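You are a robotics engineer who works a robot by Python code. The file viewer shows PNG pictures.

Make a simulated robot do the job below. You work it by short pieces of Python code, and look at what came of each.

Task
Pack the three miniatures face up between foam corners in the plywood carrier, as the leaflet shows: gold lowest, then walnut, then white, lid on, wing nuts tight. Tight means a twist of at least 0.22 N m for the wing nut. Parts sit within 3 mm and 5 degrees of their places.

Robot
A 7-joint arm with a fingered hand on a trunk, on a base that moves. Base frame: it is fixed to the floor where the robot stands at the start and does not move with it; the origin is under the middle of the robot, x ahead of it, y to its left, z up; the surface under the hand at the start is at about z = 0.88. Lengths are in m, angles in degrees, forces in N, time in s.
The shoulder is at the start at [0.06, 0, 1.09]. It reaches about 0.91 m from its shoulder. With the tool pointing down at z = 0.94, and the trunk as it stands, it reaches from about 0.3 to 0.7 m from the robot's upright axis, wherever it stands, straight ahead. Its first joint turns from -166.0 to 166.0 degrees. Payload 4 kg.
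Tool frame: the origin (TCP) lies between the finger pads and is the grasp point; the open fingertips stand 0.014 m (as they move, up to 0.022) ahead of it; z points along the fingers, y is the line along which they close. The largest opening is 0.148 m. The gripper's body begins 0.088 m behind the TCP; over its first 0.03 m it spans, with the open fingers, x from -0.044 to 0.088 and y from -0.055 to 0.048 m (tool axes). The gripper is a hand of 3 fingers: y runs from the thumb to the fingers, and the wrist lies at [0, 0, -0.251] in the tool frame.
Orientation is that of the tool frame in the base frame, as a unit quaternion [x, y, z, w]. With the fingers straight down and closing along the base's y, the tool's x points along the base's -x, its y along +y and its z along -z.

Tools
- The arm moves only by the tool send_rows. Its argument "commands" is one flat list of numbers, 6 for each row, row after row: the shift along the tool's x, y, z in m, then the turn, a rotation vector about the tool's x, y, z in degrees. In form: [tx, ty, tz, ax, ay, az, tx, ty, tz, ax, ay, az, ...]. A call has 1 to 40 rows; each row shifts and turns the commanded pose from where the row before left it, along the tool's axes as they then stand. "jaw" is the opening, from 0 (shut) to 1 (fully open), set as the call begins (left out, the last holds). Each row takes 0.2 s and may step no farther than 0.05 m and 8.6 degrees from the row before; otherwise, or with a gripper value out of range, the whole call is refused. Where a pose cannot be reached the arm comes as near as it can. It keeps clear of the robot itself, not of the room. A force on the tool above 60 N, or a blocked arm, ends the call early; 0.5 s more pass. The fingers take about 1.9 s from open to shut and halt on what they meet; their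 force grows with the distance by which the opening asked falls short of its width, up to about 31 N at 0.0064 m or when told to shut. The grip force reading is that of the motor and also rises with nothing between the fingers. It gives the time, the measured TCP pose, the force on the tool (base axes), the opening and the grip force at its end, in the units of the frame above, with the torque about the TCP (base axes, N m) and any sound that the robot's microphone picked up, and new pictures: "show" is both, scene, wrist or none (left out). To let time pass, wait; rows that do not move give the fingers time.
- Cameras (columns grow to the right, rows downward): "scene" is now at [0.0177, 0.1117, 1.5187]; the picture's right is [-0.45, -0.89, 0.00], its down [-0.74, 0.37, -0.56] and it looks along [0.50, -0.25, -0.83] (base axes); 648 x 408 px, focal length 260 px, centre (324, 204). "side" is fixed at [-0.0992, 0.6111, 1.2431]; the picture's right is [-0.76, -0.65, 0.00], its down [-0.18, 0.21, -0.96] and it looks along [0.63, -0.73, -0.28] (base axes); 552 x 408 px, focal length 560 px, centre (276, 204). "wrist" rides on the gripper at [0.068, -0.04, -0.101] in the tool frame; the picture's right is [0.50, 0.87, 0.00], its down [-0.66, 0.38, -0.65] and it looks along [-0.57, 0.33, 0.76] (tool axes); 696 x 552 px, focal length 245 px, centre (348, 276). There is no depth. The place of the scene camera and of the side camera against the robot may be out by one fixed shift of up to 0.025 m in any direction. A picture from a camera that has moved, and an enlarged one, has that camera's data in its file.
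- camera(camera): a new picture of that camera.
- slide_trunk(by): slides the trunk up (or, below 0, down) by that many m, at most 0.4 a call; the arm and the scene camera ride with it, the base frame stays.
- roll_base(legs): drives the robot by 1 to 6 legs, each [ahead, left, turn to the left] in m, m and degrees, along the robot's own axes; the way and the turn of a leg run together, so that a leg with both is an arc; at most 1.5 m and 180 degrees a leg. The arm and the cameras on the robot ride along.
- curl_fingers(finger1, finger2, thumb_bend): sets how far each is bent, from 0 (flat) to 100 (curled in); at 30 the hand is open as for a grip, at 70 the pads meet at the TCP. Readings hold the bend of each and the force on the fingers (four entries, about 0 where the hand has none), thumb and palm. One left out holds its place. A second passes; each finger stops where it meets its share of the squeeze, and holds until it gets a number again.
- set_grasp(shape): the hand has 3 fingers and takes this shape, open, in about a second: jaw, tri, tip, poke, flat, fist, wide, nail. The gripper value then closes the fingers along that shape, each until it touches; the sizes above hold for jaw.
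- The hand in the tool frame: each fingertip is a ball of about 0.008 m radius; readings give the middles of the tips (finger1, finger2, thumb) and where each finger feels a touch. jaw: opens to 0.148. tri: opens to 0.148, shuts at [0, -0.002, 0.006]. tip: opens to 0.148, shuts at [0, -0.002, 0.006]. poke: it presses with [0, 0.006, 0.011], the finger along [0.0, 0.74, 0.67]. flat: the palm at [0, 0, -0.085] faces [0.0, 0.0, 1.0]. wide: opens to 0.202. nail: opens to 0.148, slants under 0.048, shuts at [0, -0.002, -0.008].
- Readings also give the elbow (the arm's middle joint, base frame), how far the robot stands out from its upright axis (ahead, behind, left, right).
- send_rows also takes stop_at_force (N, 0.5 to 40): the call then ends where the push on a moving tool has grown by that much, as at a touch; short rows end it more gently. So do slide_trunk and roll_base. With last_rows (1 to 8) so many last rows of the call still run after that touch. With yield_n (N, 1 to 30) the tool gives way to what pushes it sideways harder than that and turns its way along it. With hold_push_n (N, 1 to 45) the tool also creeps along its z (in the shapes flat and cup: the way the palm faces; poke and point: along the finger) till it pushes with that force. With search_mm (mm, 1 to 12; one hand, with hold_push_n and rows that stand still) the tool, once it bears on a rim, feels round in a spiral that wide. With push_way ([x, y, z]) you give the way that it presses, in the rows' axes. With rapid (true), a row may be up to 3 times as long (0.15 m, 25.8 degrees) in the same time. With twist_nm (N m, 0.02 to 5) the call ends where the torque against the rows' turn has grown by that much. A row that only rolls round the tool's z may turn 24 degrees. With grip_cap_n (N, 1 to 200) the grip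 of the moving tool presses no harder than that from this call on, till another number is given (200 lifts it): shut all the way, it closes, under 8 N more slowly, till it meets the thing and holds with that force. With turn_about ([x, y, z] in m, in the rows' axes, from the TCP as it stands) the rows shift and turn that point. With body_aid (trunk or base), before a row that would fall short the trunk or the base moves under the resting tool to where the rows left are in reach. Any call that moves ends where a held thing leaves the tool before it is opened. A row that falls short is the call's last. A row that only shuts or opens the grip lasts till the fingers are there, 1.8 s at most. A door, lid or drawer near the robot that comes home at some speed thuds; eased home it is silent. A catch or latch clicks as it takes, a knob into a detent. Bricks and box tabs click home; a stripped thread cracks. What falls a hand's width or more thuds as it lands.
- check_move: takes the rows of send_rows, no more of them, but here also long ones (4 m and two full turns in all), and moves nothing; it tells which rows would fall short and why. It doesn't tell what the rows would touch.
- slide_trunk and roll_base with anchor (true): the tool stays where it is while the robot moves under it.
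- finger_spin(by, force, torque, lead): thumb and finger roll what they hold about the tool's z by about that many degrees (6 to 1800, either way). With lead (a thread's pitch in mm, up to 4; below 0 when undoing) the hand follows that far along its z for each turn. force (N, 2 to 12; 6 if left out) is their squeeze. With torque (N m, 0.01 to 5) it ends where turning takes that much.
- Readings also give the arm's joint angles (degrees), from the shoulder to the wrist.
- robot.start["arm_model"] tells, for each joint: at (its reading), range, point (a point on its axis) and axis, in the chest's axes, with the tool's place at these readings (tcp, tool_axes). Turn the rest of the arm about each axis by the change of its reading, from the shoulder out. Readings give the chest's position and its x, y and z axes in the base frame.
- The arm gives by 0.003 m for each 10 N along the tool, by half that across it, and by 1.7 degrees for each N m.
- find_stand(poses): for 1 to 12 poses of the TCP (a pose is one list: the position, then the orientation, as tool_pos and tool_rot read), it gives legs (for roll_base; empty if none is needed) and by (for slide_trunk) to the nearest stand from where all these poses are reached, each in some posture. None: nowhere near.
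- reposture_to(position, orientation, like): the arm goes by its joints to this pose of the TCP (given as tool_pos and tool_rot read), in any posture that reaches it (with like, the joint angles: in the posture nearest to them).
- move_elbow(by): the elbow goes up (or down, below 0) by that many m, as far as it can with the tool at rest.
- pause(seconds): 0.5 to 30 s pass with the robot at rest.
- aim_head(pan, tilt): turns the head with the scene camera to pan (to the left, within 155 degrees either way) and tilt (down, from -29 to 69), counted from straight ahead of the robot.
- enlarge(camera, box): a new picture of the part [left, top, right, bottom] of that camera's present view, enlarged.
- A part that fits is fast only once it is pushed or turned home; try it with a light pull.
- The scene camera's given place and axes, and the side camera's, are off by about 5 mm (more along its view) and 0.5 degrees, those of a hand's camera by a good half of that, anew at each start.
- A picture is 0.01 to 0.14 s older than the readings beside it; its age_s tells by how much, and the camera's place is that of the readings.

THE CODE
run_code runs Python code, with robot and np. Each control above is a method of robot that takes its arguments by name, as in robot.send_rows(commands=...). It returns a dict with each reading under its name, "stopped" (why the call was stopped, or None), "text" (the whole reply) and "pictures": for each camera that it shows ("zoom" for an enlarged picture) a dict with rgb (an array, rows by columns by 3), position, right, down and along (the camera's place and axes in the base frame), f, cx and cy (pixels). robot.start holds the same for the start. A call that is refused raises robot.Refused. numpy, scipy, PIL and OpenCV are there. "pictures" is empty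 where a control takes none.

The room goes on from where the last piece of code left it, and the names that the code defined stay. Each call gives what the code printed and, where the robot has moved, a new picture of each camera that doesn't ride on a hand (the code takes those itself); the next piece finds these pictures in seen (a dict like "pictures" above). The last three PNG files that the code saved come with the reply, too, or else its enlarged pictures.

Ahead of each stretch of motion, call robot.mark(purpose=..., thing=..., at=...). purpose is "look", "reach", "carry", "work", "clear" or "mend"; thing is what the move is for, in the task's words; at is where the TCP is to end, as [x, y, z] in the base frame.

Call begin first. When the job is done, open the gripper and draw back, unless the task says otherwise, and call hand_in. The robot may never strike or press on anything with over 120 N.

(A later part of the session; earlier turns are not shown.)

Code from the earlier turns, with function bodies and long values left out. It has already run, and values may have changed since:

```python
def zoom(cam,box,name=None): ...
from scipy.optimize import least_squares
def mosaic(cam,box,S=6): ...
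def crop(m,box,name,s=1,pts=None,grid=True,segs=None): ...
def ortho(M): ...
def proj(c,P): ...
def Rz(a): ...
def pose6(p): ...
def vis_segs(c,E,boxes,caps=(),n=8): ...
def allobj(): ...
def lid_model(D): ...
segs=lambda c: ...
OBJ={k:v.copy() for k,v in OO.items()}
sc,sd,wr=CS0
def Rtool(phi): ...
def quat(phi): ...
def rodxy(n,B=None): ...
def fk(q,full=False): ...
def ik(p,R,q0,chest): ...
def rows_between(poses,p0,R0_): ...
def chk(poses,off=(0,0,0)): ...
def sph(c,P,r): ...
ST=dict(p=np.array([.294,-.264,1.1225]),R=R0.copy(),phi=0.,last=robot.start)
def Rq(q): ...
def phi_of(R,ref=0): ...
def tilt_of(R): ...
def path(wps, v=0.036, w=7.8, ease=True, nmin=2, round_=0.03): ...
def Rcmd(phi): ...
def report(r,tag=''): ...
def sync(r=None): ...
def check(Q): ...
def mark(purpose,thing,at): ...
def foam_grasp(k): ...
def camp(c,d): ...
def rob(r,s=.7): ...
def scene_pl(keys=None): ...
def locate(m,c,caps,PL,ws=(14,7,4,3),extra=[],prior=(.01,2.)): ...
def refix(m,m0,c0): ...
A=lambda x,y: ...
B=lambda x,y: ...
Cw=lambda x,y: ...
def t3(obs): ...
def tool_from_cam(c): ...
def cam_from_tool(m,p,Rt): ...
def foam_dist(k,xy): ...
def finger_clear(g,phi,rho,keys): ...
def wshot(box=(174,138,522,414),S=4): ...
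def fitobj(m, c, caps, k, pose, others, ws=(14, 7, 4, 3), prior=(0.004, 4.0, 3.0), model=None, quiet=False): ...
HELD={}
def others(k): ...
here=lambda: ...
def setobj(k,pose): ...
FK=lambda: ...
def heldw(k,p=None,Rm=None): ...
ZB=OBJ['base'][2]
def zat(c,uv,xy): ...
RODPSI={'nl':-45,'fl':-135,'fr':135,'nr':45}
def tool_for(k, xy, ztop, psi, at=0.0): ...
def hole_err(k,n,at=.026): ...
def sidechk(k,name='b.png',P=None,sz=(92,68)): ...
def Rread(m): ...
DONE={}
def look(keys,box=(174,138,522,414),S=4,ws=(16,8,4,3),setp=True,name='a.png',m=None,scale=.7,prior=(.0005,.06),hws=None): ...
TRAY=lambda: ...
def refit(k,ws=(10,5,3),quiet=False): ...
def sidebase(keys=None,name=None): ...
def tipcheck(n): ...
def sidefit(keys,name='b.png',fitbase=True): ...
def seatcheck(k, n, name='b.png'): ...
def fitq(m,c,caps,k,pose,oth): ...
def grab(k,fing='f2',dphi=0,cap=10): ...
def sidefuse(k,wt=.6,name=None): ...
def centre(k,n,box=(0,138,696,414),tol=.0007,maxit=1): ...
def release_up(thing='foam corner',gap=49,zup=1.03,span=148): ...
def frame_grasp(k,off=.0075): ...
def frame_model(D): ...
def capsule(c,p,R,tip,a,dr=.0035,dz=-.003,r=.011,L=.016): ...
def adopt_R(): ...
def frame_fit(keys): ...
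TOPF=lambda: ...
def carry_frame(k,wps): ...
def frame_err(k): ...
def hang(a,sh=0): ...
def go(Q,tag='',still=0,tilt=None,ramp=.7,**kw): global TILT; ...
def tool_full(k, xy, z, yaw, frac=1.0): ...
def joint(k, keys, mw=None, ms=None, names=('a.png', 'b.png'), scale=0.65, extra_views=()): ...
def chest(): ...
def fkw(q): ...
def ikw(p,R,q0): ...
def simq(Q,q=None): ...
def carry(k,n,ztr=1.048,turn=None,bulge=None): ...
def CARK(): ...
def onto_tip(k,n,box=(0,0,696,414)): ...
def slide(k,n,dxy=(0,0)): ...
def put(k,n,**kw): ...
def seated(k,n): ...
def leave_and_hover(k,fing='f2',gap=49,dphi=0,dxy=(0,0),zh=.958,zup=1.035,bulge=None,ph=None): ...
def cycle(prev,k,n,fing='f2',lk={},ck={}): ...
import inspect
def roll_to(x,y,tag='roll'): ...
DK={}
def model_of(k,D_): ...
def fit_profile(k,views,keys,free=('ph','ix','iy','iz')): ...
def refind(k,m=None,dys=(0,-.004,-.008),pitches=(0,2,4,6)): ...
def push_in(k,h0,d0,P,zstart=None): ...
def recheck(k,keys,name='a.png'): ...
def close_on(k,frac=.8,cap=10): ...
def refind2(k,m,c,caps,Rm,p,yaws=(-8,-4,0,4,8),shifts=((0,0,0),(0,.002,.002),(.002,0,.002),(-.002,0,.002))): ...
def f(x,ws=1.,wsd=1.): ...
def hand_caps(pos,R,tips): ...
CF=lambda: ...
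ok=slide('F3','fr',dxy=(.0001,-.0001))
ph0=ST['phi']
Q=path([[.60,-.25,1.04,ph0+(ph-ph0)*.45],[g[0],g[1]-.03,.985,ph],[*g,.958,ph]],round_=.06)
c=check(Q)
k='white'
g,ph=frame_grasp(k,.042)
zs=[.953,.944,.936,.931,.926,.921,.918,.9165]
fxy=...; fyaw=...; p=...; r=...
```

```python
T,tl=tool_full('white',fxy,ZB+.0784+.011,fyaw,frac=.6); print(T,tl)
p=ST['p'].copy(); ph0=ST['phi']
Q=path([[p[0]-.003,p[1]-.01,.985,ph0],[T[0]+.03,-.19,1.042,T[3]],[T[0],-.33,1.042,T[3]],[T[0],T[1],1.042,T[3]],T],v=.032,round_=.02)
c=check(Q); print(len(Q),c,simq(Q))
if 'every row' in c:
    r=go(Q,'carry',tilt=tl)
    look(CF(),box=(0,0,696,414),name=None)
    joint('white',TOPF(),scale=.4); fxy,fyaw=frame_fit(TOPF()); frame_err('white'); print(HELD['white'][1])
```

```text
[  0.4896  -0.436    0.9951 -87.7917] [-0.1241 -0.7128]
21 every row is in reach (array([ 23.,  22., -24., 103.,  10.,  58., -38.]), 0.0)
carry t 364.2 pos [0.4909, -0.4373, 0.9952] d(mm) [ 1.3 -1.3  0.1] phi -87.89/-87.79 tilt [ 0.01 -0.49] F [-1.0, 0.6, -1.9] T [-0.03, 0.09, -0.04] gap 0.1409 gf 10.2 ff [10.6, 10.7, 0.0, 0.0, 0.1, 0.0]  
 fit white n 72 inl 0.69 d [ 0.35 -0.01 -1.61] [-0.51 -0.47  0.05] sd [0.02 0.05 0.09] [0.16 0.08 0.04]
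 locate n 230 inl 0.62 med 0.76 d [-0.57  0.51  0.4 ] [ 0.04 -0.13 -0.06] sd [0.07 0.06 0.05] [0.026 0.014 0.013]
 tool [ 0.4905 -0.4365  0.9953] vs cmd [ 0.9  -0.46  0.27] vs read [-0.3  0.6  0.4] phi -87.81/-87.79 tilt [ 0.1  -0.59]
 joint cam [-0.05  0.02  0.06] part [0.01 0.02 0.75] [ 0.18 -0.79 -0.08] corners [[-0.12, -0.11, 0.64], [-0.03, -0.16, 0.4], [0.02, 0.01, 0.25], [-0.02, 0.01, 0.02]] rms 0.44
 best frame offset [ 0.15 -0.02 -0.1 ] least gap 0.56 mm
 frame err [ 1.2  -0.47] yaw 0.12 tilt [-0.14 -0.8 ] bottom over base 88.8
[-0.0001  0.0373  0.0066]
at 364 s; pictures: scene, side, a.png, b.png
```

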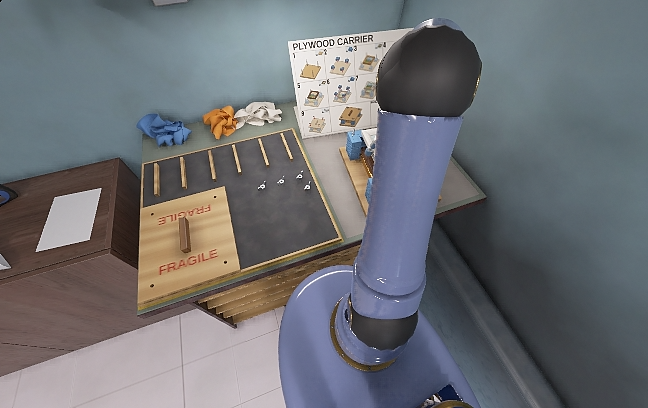

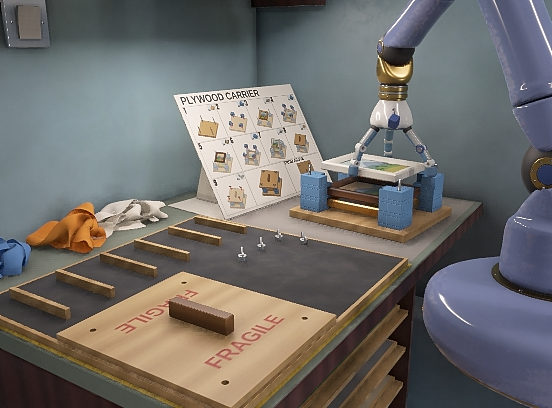

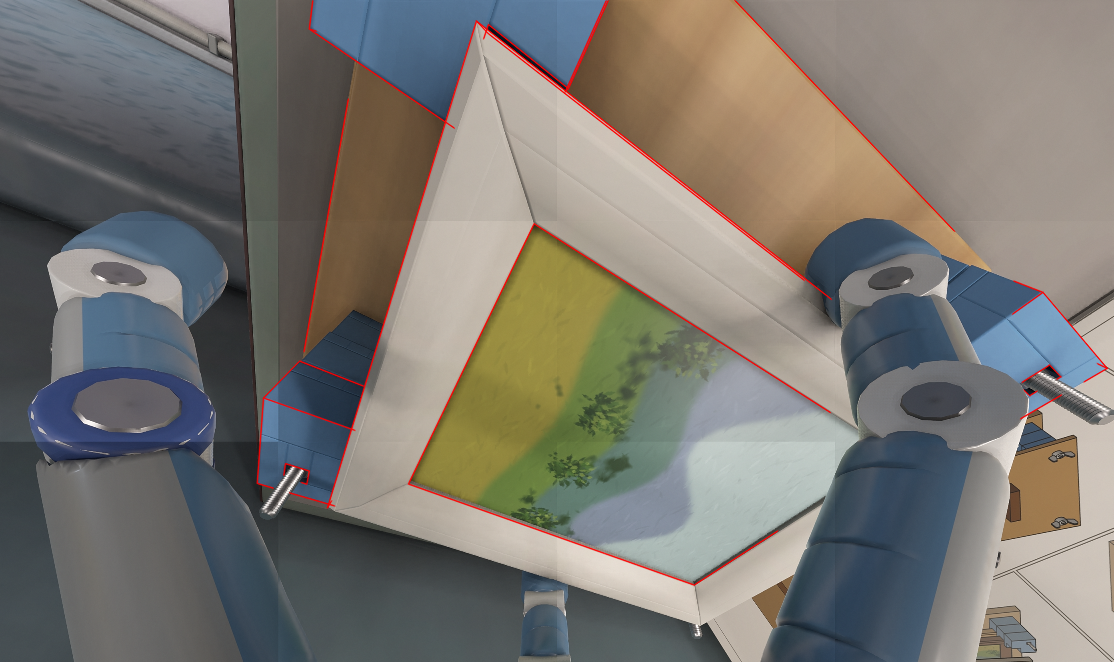

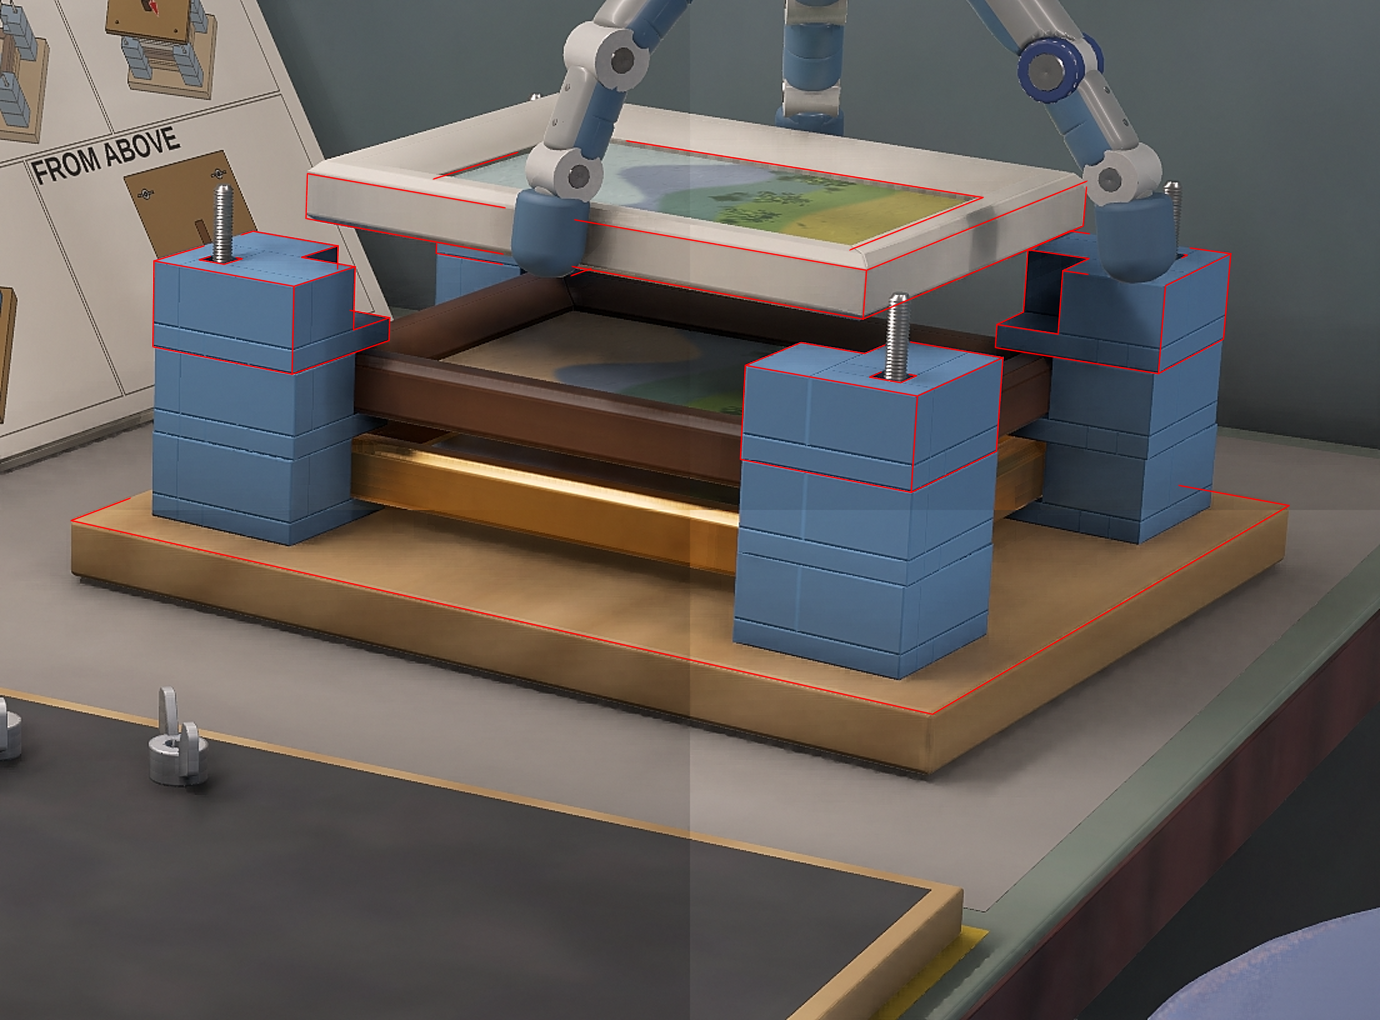

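```python
def fmeas(k,names=(None,'b.png')):
    global fxy,fyaw
    look(CF(),box=(0,0,696,414),name=None,hws=(10,5,3)); joint(k,TOPF(),names=names,scale=.4); frame_err(k)
    tw,yaw,tl_,Rw=heldw(k); return tw[:2]-fxy,yaw-fyaw,tl_,tw[2]-ZB
k='white'
T,tl=tool_full(k,fxy,ZB+.0812,fyaw); print(T,tl)
a=here(); r=go([a+(T-a)*np.array([.7,.7,.25,.7]),a+(T-a)*np.array([1,1,.65,1]),T],'near',tilt=tl,stop_at_force=3)
e,dy,tl_,zb=fmeas(k); fxy,fyaw=frame_fit(TOPF())
if np.abs(e).max()<.0008 and abs(dy)<.35 and not r['stopped']:
    T,tl=tool_full(k,fxy,ZB+.072,fyaw,frac=.7); z0=ST['p'][2]
    r=go([np.r_[T[:2],z,T[3]] for z in np.r_[z0-.001,np.linspace(z0-.003,T[2],4)]],'enter',tilt=tl,ramp=.2,stop_at_force=2.5)
    e,dy,tl_,zb=fmeas(k)
```

```text
[  0.4893  -0.4359   0.9882 -87.9141] [0.0184 0.0882]
near t 365.3 pos [0.489, -0.4361, 0.9887] d(mm) [-0.3 -0.2  0.5] phi -87.73/-87.91 tilt [-0.    0.16] F [-0.1, -0.8, -2.1] T [0.0, 0.08, 0.0] gap 0.1409 gf 10.8 ff [10.6, 10.6, 0.0, 0.0, 0.0, 0.0]  
 fit white n 73 inl 0.93 d [0.03 0.38 0.29] [ 0.   -0.15  0.04] sd [0.02 0.03 0.07] [0.08 0.07 0.03]
 locate n 248 inl 0.77 med 0.44 d [ 0.44  0.23 -0.24] [ 0.08 -0.01 -0.04] sd [0.05 0.04 0.05] [0.023 0.011 0.011]
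 tool [ 0.4892 -0.4361  0.9883] vs cmd [-0.08 -0.25  0.02] vs read [ 0.5  0.1 -0.1] phi -87.84/-87.91 tilt [0.17 0.02]
 joint cam [ 0.03 -0.    0.09] part [-0.02  0.01  0.01] [ 0.03 -0.01 -0.01] corners [[-0.0, -0.0, 0.07], [-0.02, -0.05, 0.02], [-0.01, 0.04, 0.04], [0.03, -0.09, 0.01]] rms 0.43
 frame err [-0.04  0.22] yaw 0.16 tilt [-0.06 -0.37] bottom over base 81.7
 best frame offset [ 0.16 -0.05 -0.12] least gap 0.59 mm
enter t 366.6 pos [0.4889, -0.4367, 0.979] d(mm) [-0.4 -0.4  0.2] phi -87.73/-88.09 tilt [-0.    0.16] F [1.0, 0.2, -2.5] T [0.01, 0.11, 0.01] gap 0.1409 gf 10.9 ff [10.5, 10.6, 0.1, 0.0, 0.0, 0.0]  
 fit white n 74 inl 0.91 d [0.   0.01 0.02] [-0.01  0.04  0.01] sd [0.02 0.03 0.07] [0.08 0.07 0.03]
 locate n 296 inl 0.74 med 0.37 d [ 0.29  0.54 -0.3 ] [ 0.01  0.02 -0.07] sd [0.04 0.03 0.04] [0.018 0.011 0.008]
 tool [ 0.4895 -0.4354  0.9786] vs cmd [ 0.2   0.85 -0.18] vs read [ 0.3  0.5 -0.3] phi -87.85/-88.09 tilt [0.21 0.22]
 joint cam [ 0.02 -0.03  0.04] part [-0.01  0.01 -0.07] [ 0.02 -0.07 -0.02] corners [[0.03, 0.02, -0.21], [0.04, 0.06, 0.07], [0.02, -0.03, -0.07], [-0.05, 0.12, -0.07]] rms 0.41
 frame err [0.19 0.97] yaw 0.16 tilt [-0.03 -0.22] bottom over base 71.8
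at 367 s; pictures: scene, side, b.png
```

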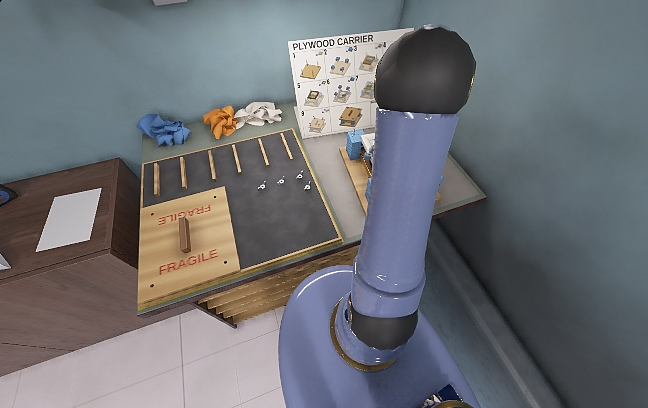

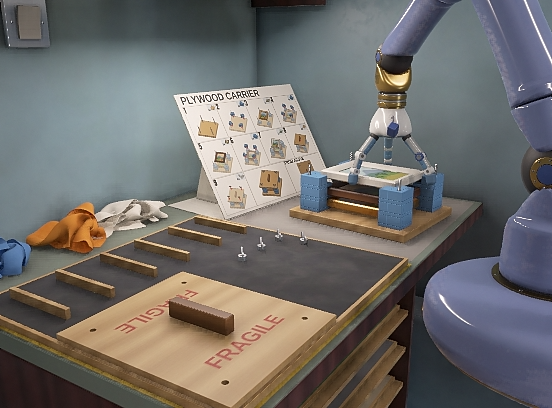

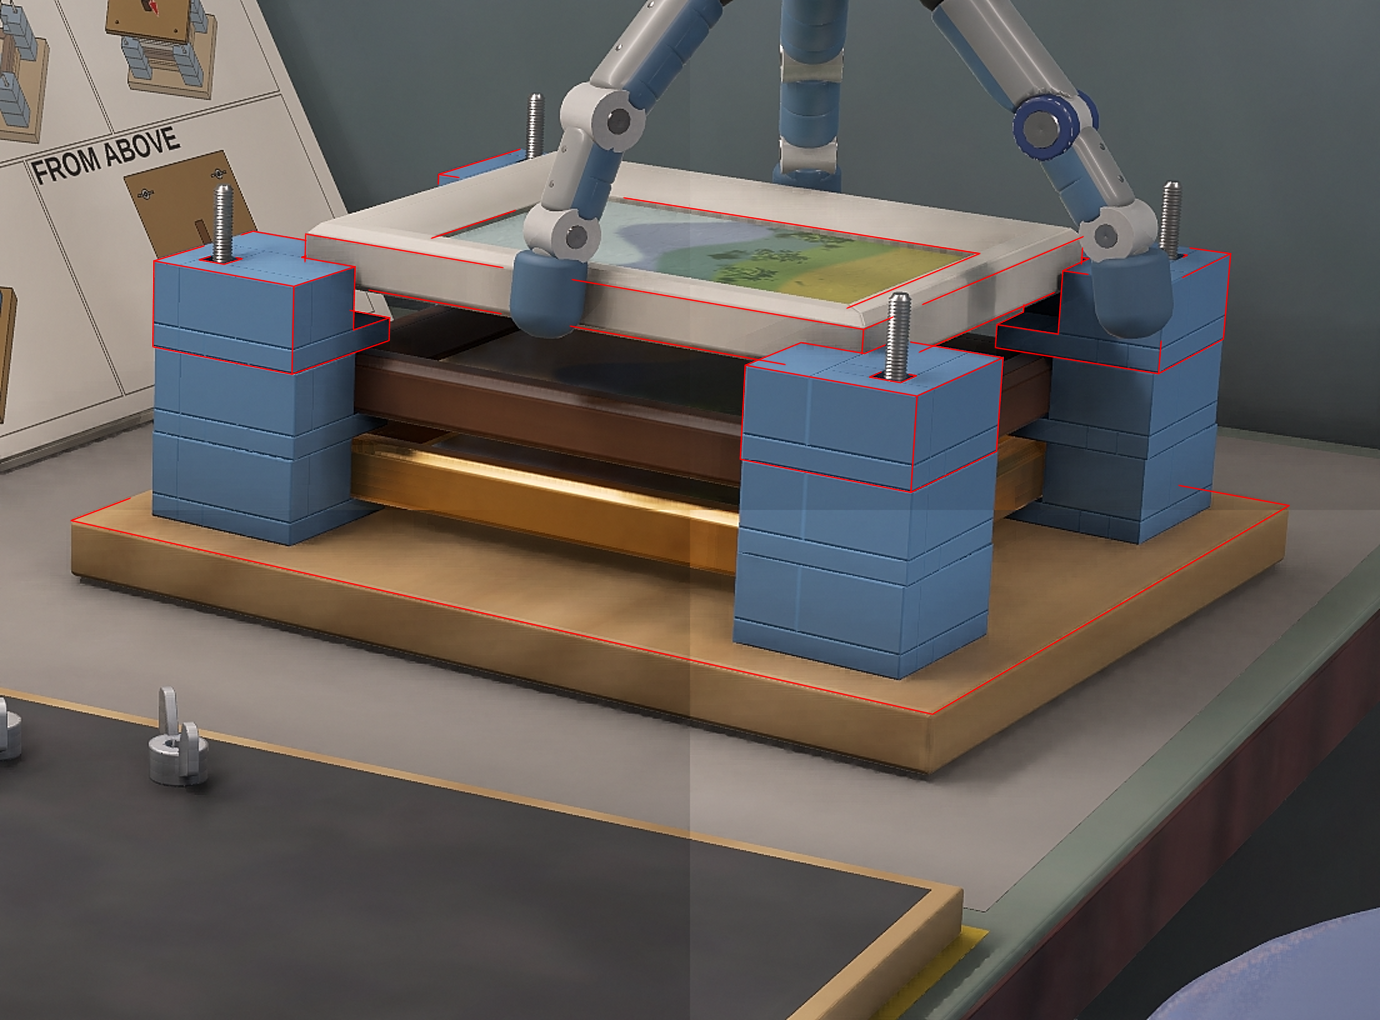

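```python
T,tl=tool_full(k,fxy,ZB+.0583,fyaw,frac=.3); z0=ST['p'][2]
r=go([np.r_[T[:2],z,T[3]] for z in np.r_[z0-.001,np.linspace(z0-.004,T[2]+.003,3),T[2]+.001,T[2]]],'seat',tilt=tl,ramp=.3,stop_at_force=4)
e,dy,tl_,zb=fmeas(k)
if zb<.0612 and np.abs(tl_).max()<.8:
    p=ST['p'].copy(); mark('clear','white miniature',[p[0],p[1],1.04])
    r=go([here()]*3,'open',jaw=180/202)
    HELD.pop(k); OBJ[k]=np.r_[fxy,ZB+.060,fyaw]; DONE[k]=3
    sidefit([k]+TOPF(),name='c.png'); print(OBJ[k],(OBJ[k][2]-ZB)*1e3)
    look(CF(),box=(0,0,696,414),name=None,ws=(8,4,3)); refit(k,ws=(8,4,3)); print(OBJ[k])
```

```text
seat t 368.5 pos [0.4891, -0.4384, 0.9672] d(mm) [-0.2 -2.1  2. ] phi -88.38/-88.25 tilt [0.16 0.33] F [0.1, 0.5, -2.1] T [-0.03, 0.05, 0.0] gap 0.1391 gf 7.9 ff [8.0, 8.0, 0.1, 0.1, 0.1, 0.1] STOP stopped in row 6: the force on the tool changed by as much as was asked; the commanded pose now lies on the row's line, as far along as the tool got
 fit white n 65 inl 0.77 d [ 0.07  0.11 -0.03] [ 0.1  -0.43  0.15] sd [0.03 0.05 0.09] [0.12 0.09 0.04]
 locate n 287 inl 0.49 med 1.01 d [-0.39 -0.07 -0.18] [-0.06 -0.24 -0.01] sd [0.05 0.04 0.06] [0.022 0.014 0.013]
 tool [ 0.4895 -0.4379  0.9664] vs cmd [ 0.42  0.47 -0.8 ] vs read [ 0.   0.3 -0.3] phi -88.12/-88.25 tilt [0.29 0.15]
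 joint cam [ 0.16 -0.04  0.4 ] part [0.08 0.23 0.7 ] [ 0.4   0.45 -0.  ] corners [[-0.19, -0.11, 0.29], [-0.64, -0.64, -0.83], [0.06, 0.06, -0.37], [0.04, -0.15, 1.67]] rms 0.51
 frame err [ 0.39 -1.39] yaw 0.04 tilt [ 0.52 -0.28] bottom over base 60.3
open t 370.6 pos [0.4883, -0.4381, 0.9673] d(mm) [-1.2 -0.2  0.6] phi -88.38/-88.25 tilt [0.16 0.33] F [-1.2, 0.3, 0.1] T [-0.01, 0.03, 0.01] gap 0.1811 gf 0.2 ff [0.0, 0.1, 0.1, 0.0, 0.0, 0.0]  
 fit base n 28 inl 0.93 d [-0.49  0.18 -1.11] [ 0.04  0.22 -0.54] sd [0.81 0.96 0.47] [0.24 0.14 0.32]
 fit white n 67 inl 0.70 d [-1.05 -0.56  0.85] [-0.2  -0.08 -0.52] sd [0.54 0.85 0.25] [0.09 0.11 0.41]
 fit F10 n 115 inl 0.97 d [-0.53 -0.3  -0.23] [-0.2   0.07 -1.63] sd [0.23 0.42 0.14] [0.16 0.16 0.2 ]
   F10 nl off [ 0.  -0.4] top 78.1 yaw -1.8
 fit F11 n 52 inl 0.75 d [-0.07  0.01 -0.17] [-0.04  0.   -0.34] sd [0.23 0.45 0.17] [0.23 0.24 0.35]
   F11 nr off [-0.3 -0.9] top 78.1 yaw 0.2
 fit F7 n 105 inl 0.96 d [-0.07 -0.05 -0.02] [-0.14 -0.17 -0.13] sd [0.3  0.39 0.14] [0.17 0.18 0.31]
   F7 fl off [0.5 0.3] top 78.5 yaw -1.3
 fit F3 n 31 inl 1.00 d [ 0.07  0.08 -0.14] [-0.22 -0.06  1.52] sd [0.32 0.44 0.17] [0.26 0.24 0.72]
   F3 fr off [-0.  -0.1] top 78.3 yaw 3.1
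[ 0.5255 -0.4352  0.9611  1.5936] 60.84763050918185
 locate n 374 inl 0.76 med 0.40 d [-0.29  0.27 -0.15] [-0.08 -0.16 -0.07] sd [0.04 0.04 0.05] [0.02  0.012 0.014]
 tool [ 0.4888 -0.4377  0.9677] vs cmd [-0.7   0.22  0.96] vs read [-0.1  0.6 -0.3] phi -88.29/-88.25 tilt [0.29 0.35]
 fit white n 87 inl 0.89 d [-0.62 -0.62  0.29] [-0.11  0.02  0.74] sd [0.02 0.02 0.06] [0.06 0.05 0.03]
[ 0.5249 -0.4358  0.9611  2.3331]
at 371 s; pictures: scene, side, b.png, c.png
```

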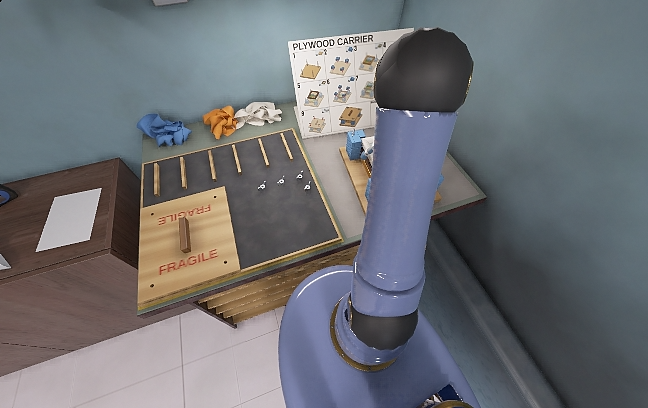

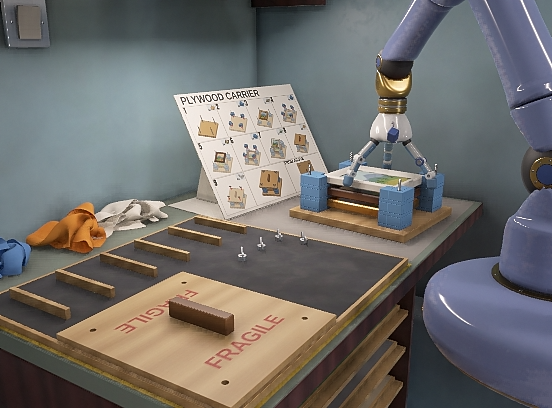

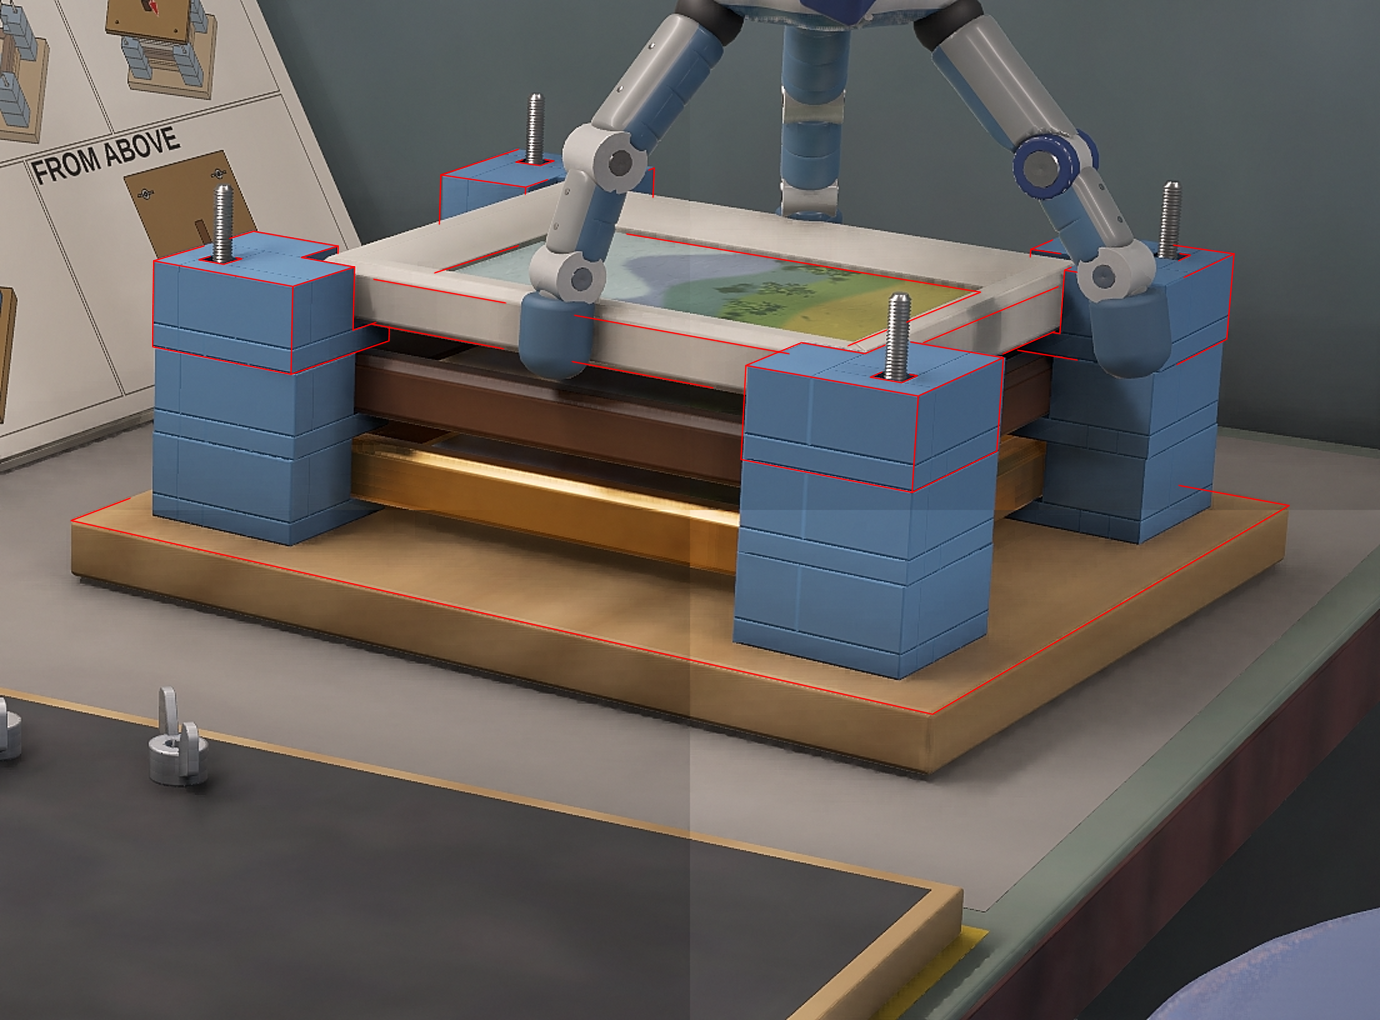

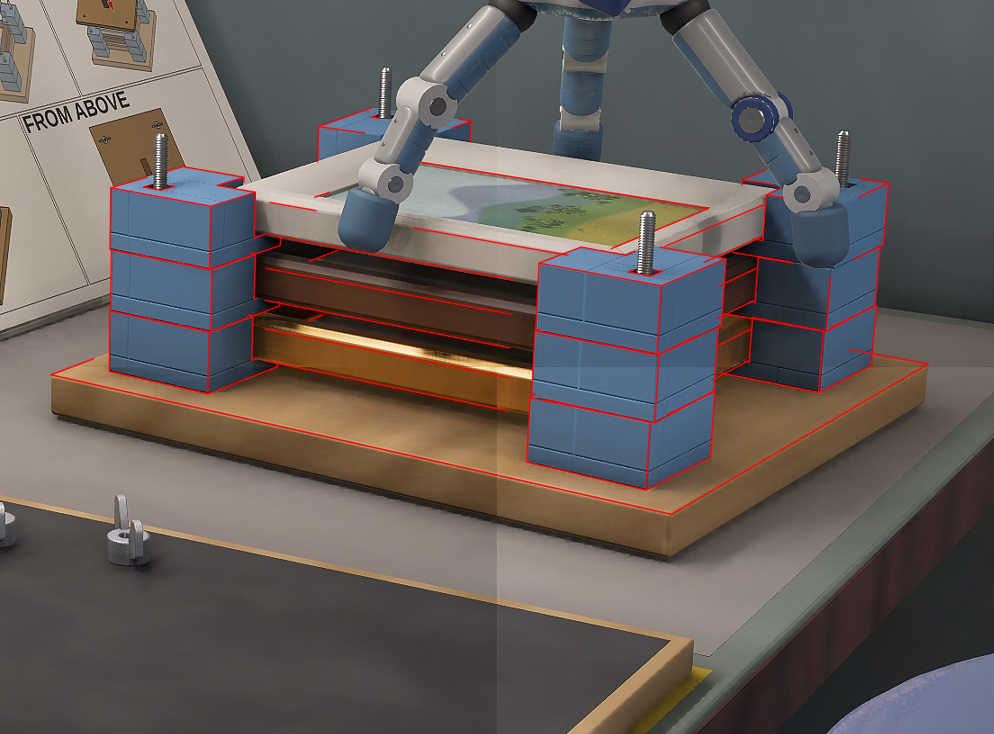

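```python
p=ST['p'].copy()
r=go(path([[p[0],p[1],1.035,ST['phi']]],v=.035),'rise',tilt=(0,0))
L=OBJ['lid']; ph=L[3]; g=L[:2]+.0053*Rz(ph+90)[:2,0]; print(g,ph)
mark('reach','lid',[*g,.9185])
p=ST['p'].copy(); ph0=ST['phi']
Q=path([[.49,-.2,1.035,ph0+(ph-ph0)*.4],[g[0]+.01,g[1]-.05,.985,ph],[*g,.958,ph]],round_=.08)
c=check(Q); print(len(Q),c,simq(Q))
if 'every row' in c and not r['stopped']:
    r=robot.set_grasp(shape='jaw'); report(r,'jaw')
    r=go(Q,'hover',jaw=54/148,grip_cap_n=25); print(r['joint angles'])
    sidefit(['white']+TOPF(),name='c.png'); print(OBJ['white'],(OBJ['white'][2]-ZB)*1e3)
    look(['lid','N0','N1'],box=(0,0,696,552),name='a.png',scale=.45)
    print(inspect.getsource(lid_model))
```

```text
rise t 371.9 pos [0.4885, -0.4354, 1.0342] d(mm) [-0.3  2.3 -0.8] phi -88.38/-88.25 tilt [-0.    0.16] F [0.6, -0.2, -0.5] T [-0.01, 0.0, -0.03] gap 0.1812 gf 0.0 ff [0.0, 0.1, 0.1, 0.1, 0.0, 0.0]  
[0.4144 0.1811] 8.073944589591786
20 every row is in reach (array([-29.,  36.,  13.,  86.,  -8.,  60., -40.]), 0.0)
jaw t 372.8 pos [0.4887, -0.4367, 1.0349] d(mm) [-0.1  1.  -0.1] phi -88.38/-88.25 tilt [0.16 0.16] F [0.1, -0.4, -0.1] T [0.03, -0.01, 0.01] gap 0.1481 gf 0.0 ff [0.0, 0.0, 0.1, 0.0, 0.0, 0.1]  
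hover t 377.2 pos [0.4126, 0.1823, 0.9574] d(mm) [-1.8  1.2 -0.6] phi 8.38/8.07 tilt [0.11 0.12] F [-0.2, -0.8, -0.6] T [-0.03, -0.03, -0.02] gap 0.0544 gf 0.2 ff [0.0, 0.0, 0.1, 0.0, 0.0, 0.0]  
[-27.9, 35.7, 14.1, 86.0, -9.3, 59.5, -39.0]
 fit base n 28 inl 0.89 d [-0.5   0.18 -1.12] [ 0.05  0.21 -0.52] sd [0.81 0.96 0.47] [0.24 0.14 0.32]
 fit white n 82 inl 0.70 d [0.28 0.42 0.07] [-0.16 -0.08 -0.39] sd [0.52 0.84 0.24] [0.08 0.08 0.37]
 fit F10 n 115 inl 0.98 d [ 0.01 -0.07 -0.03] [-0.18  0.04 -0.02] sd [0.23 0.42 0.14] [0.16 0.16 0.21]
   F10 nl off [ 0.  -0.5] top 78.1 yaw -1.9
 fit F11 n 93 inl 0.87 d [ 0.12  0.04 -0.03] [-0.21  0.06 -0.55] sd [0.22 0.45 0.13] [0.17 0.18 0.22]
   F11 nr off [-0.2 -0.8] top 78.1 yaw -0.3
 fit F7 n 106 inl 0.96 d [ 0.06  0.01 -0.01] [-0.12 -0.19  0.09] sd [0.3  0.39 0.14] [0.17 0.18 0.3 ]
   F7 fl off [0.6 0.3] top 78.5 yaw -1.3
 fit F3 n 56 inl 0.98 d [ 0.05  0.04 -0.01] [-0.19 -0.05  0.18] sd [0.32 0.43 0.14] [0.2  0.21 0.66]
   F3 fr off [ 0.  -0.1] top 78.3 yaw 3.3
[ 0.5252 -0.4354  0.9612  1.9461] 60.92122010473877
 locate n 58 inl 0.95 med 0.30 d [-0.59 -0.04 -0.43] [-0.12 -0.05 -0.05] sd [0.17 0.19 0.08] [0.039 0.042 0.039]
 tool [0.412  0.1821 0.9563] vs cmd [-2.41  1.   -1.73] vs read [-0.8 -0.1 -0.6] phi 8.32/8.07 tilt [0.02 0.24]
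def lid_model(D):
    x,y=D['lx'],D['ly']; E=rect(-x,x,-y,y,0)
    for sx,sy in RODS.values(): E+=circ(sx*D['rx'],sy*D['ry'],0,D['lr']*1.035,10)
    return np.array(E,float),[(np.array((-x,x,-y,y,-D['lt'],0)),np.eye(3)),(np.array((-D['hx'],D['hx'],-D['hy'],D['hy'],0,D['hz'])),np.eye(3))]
at 377 s; pictures: scene, side, c.png, a.png
```

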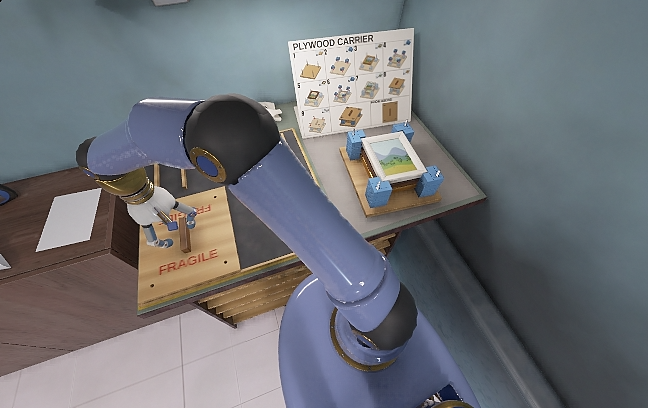

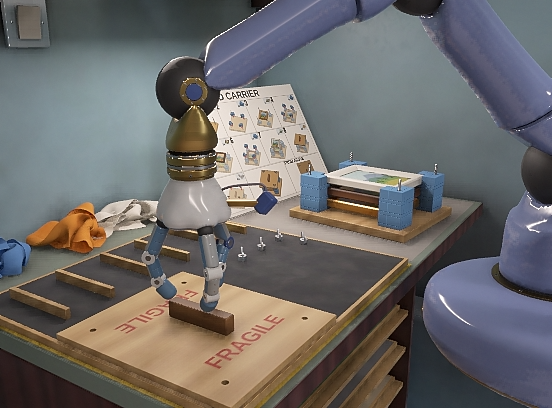

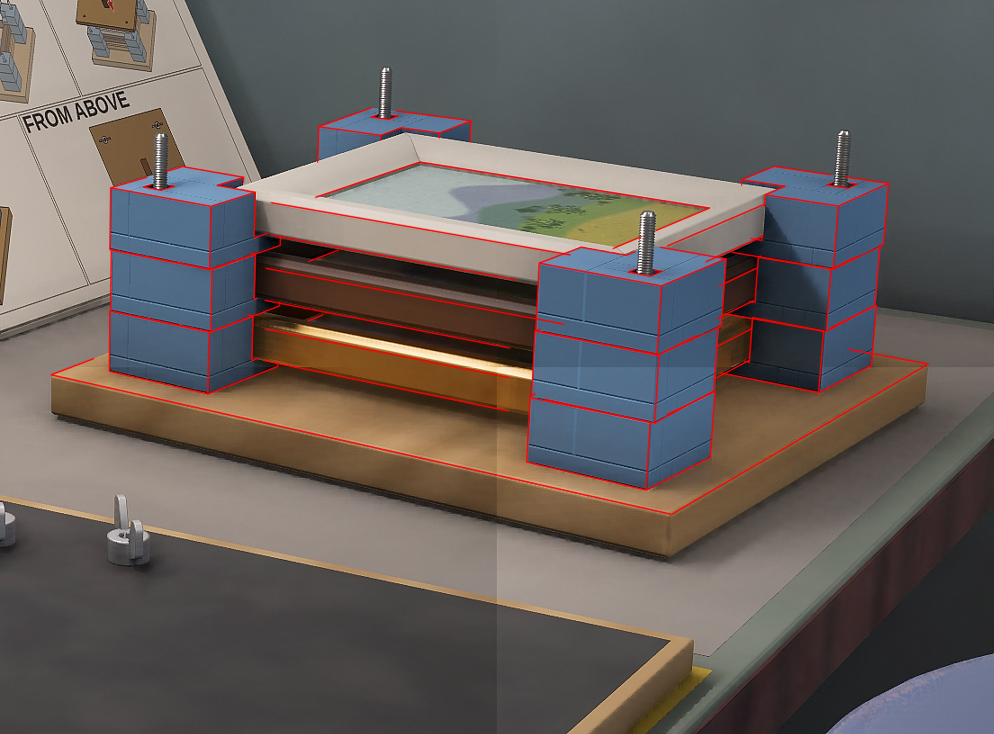

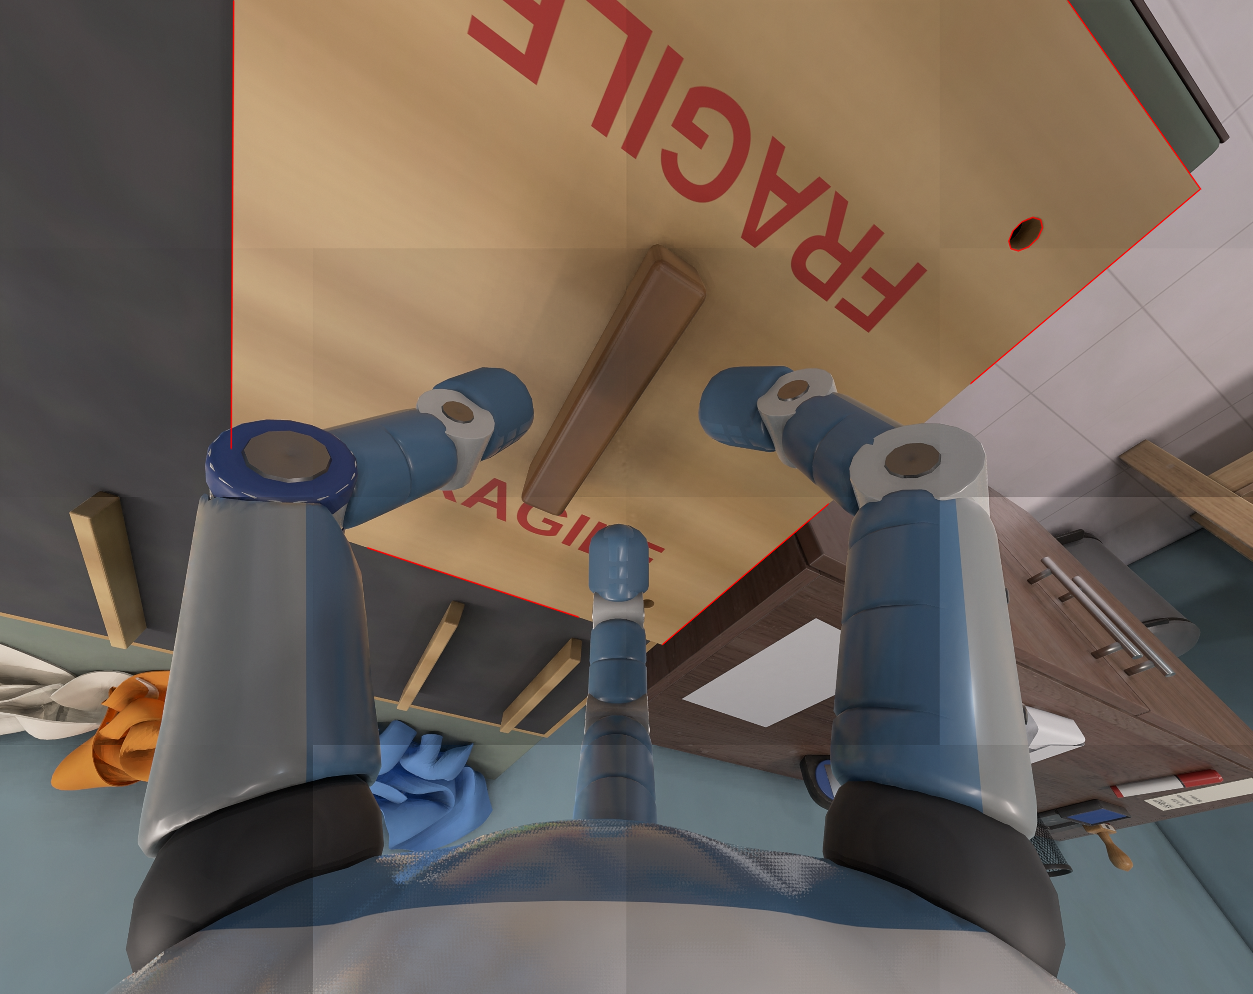

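```python
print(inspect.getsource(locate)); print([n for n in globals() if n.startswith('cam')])
ms=zoom('side',[296,160,388,228]); crop(ms,[0,0,552,408],'b.png',2.4,grid=False)
sc=mosaic('scene',[340,110,448,246]); crop(sc,[0,0,9999,9999],'a.png',1.5,grid=False); print({k:v for k,v in sc.items() if k!='rgb'})
```

```text
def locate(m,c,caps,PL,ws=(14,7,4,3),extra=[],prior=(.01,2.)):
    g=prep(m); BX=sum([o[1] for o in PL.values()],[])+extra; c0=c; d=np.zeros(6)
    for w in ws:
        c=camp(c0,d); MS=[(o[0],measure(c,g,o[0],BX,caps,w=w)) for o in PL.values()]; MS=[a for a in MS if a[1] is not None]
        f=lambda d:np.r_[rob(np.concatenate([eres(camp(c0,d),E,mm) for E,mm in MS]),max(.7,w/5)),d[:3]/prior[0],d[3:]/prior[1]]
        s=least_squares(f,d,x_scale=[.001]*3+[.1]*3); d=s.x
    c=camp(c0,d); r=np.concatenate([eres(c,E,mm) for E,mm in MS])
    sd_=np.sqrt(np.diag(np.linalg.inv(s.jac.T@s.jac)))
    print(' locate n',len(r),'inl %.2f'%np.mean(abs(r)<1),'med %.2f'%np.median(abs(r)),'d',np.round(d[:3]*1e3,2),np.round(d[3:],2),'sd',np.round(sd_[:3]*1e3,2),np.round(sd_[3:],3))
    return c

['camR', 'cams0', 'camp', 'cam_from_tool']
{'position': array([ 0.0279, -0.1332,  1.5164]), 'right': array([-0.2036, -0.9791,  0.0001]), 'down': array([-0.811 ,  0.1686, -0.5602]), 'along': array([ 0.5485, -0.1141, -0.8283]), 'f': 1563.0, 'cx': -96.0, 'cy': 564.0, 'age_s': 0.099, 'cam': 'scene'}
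at 377 s; pictures: b.png, a.png
```

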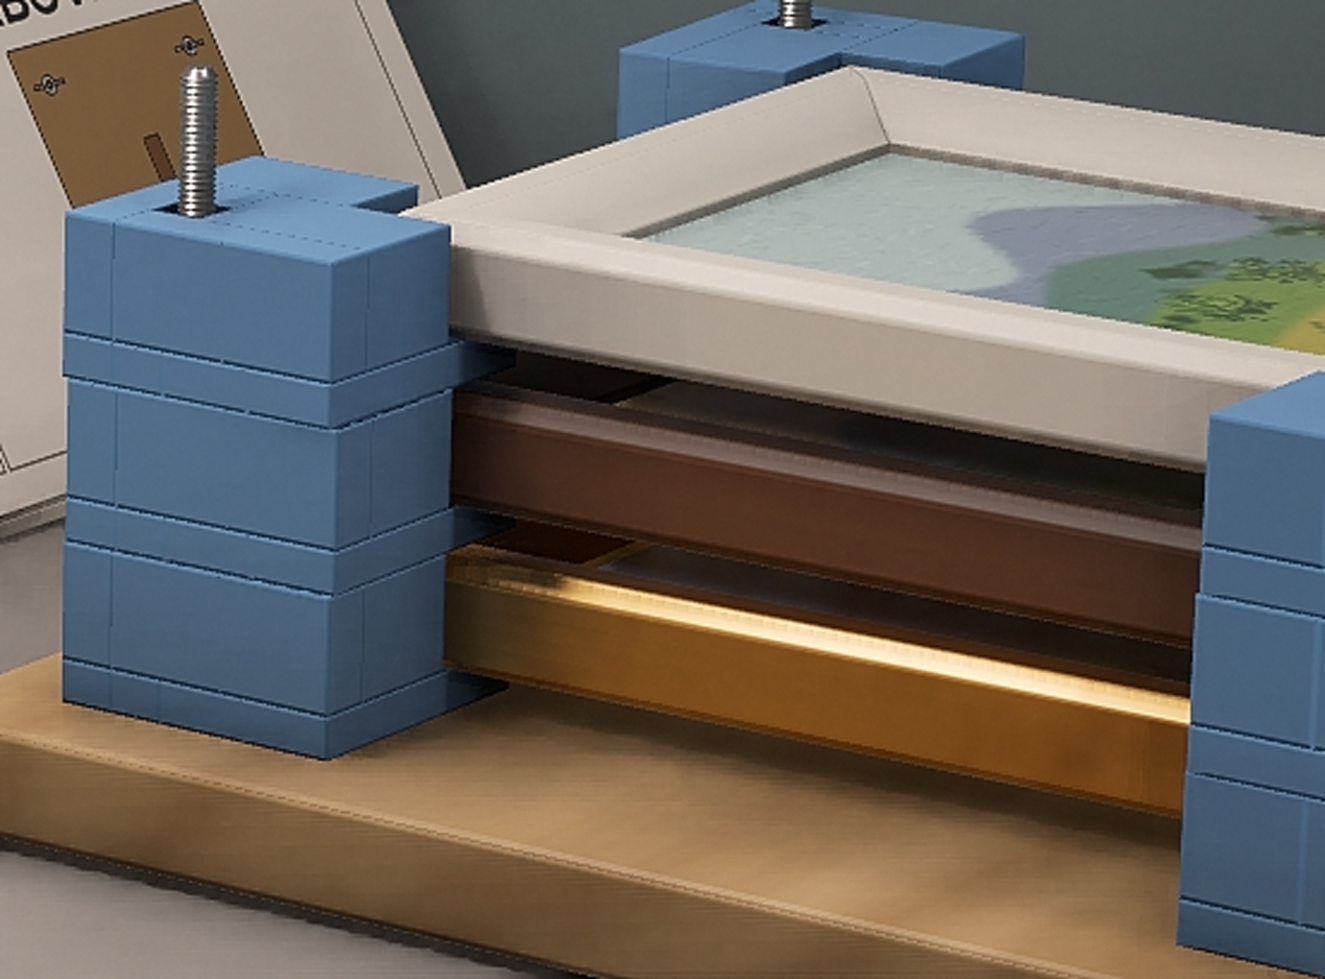

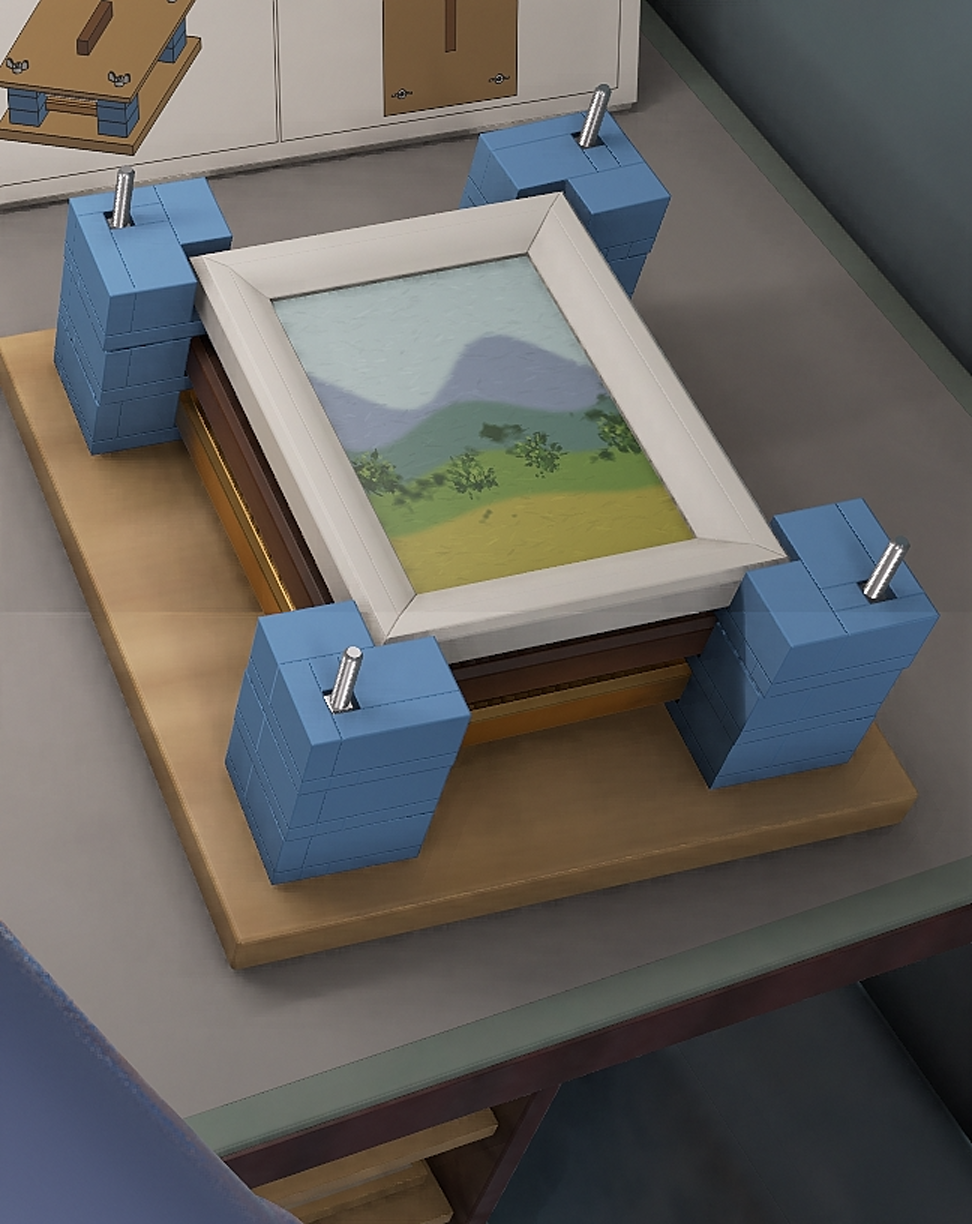

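```python
c0=dict(C=np.array(sc['position']),R=np.array([sc['right'],sc['down'],sc['along']]),f=sc['f'],cx=sc['cx'],cy=sc['cy'],rgb=sc['rgb']); c0['R']=ortho(c0['R'])
B=OBJ['base']; bp=lambda x,y,z:np.r_[B[:2]+Rz(B[3])[:2,:2]@[x,y],ZB+z]
PT=[(np.r_[rodxy('fl'),ZB+.1008],(125,172)),(np.r_[rodxy('fr'),ZB+.1008],(603,90)),(np.r_[rodxy('nl'),ZB+.1008],(354,654)),(np.r_[rodxy('nr'),ZB+.1008],(899,544)),(bp(-.1394,.1195,0),(235,944)),(bp(-.1394,-.1195,0),(916,793))]
s=least_squares(lambda d:np.r_[np.ravel([proj(camp(c0,d),P)-np.array(u)/1.5 for P,u in PT]),d[:3]/.02,d[3:]/.6],np.zeros(6),x_scale=[.001]*3+[.1]*3); print(np.round(s.x,4),np.round(s.fun,1))
c1=camp(c0,s.x); PL=scene_pl([j for j in CARK() if j not in ('F3','white','gold','walnut')]); ex=sum([o[1] for o in scene_pl(['F3','white','gold','walnut']).values()],[])
c1=locate(sc,c1,[],PL,ws=(6,4,3),extra=ex,prior=(.005,.4)); SCN=c1
for j in ['F3','F7','F10','F11','white','F6','F9','F5','F2']:
    R_,t_=fitobj(sc,c1,[],j,pose6(OBJ[j]),others(j),ws=(4,3),prior=(.001,3,.2),quiet=True)
    y=np.degrees(np.arctan2(R_[1,0],R_[0,0]))
    if j[0]=='F': print(j,DONE[j],np.round((t_[:2]-rodxy(DONE[j]))*1e3,1),'top %.1f'%((t_[2]-ZB)*1e3),'yaw %.1f'%((y-B[3]-RODPSI[DONE[j]]+180)%360-180))
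    else: print(j,np.round((t_-B[:3])*1e3,1),'yaw %.1f'%(y-B[3]))
PL=scene_pl(CARK()); BX=sum([o[1] for o in PL.values()],[])
crop(sc,[0,0,648,680],'a.png',1.8,segs=sum([vis_segs(c1,o[0],BX,[]) for o in PL.values()],[]),grid=False);
```

```text
[ 0.0009  0.0149  0.0243  0.4948 -0.3217 -0.0383] [ 0.4 -0.8 -0.6 -0.  -1.2 -0.1 -0.4 -0.5  1.7  0.   0.2  1.4  0.   0.7  1.2  0.8 -0.5 -0.1]
 locate n 566 inl 0.75 med 0.42 d [ 0.15 -1.68 -1.63] [-0.04  0.13 -0.02] sd [0.55 0.7  0.65] [0.053 0.052 0.028]
F3 fr [ 0.  -0.1] top 78.3 yaw 3.4
F7 fl [0.7 0.2] top 78.4 yaw -1.0
F10 nl [-0.2 -0.4] top 78.2 yaw -1.3
F11 nr [ 0.1 -0.8] top 77.8 yaw 0.0
white [-1.  -1.6 60.5] yaw 0.1
F6 fr [-0. -0.] top 52.1 yaw 1.7
F9 nr [ 0.9 -0.3] top 52.6 yaw -0.1
F5 nl [ 0.3 -0.3] top 52.6 yaw -1.3
F2 fl [-0.  -0.1] top 52.5 yaw -0.2
at 377 s; pictures: a.png
```

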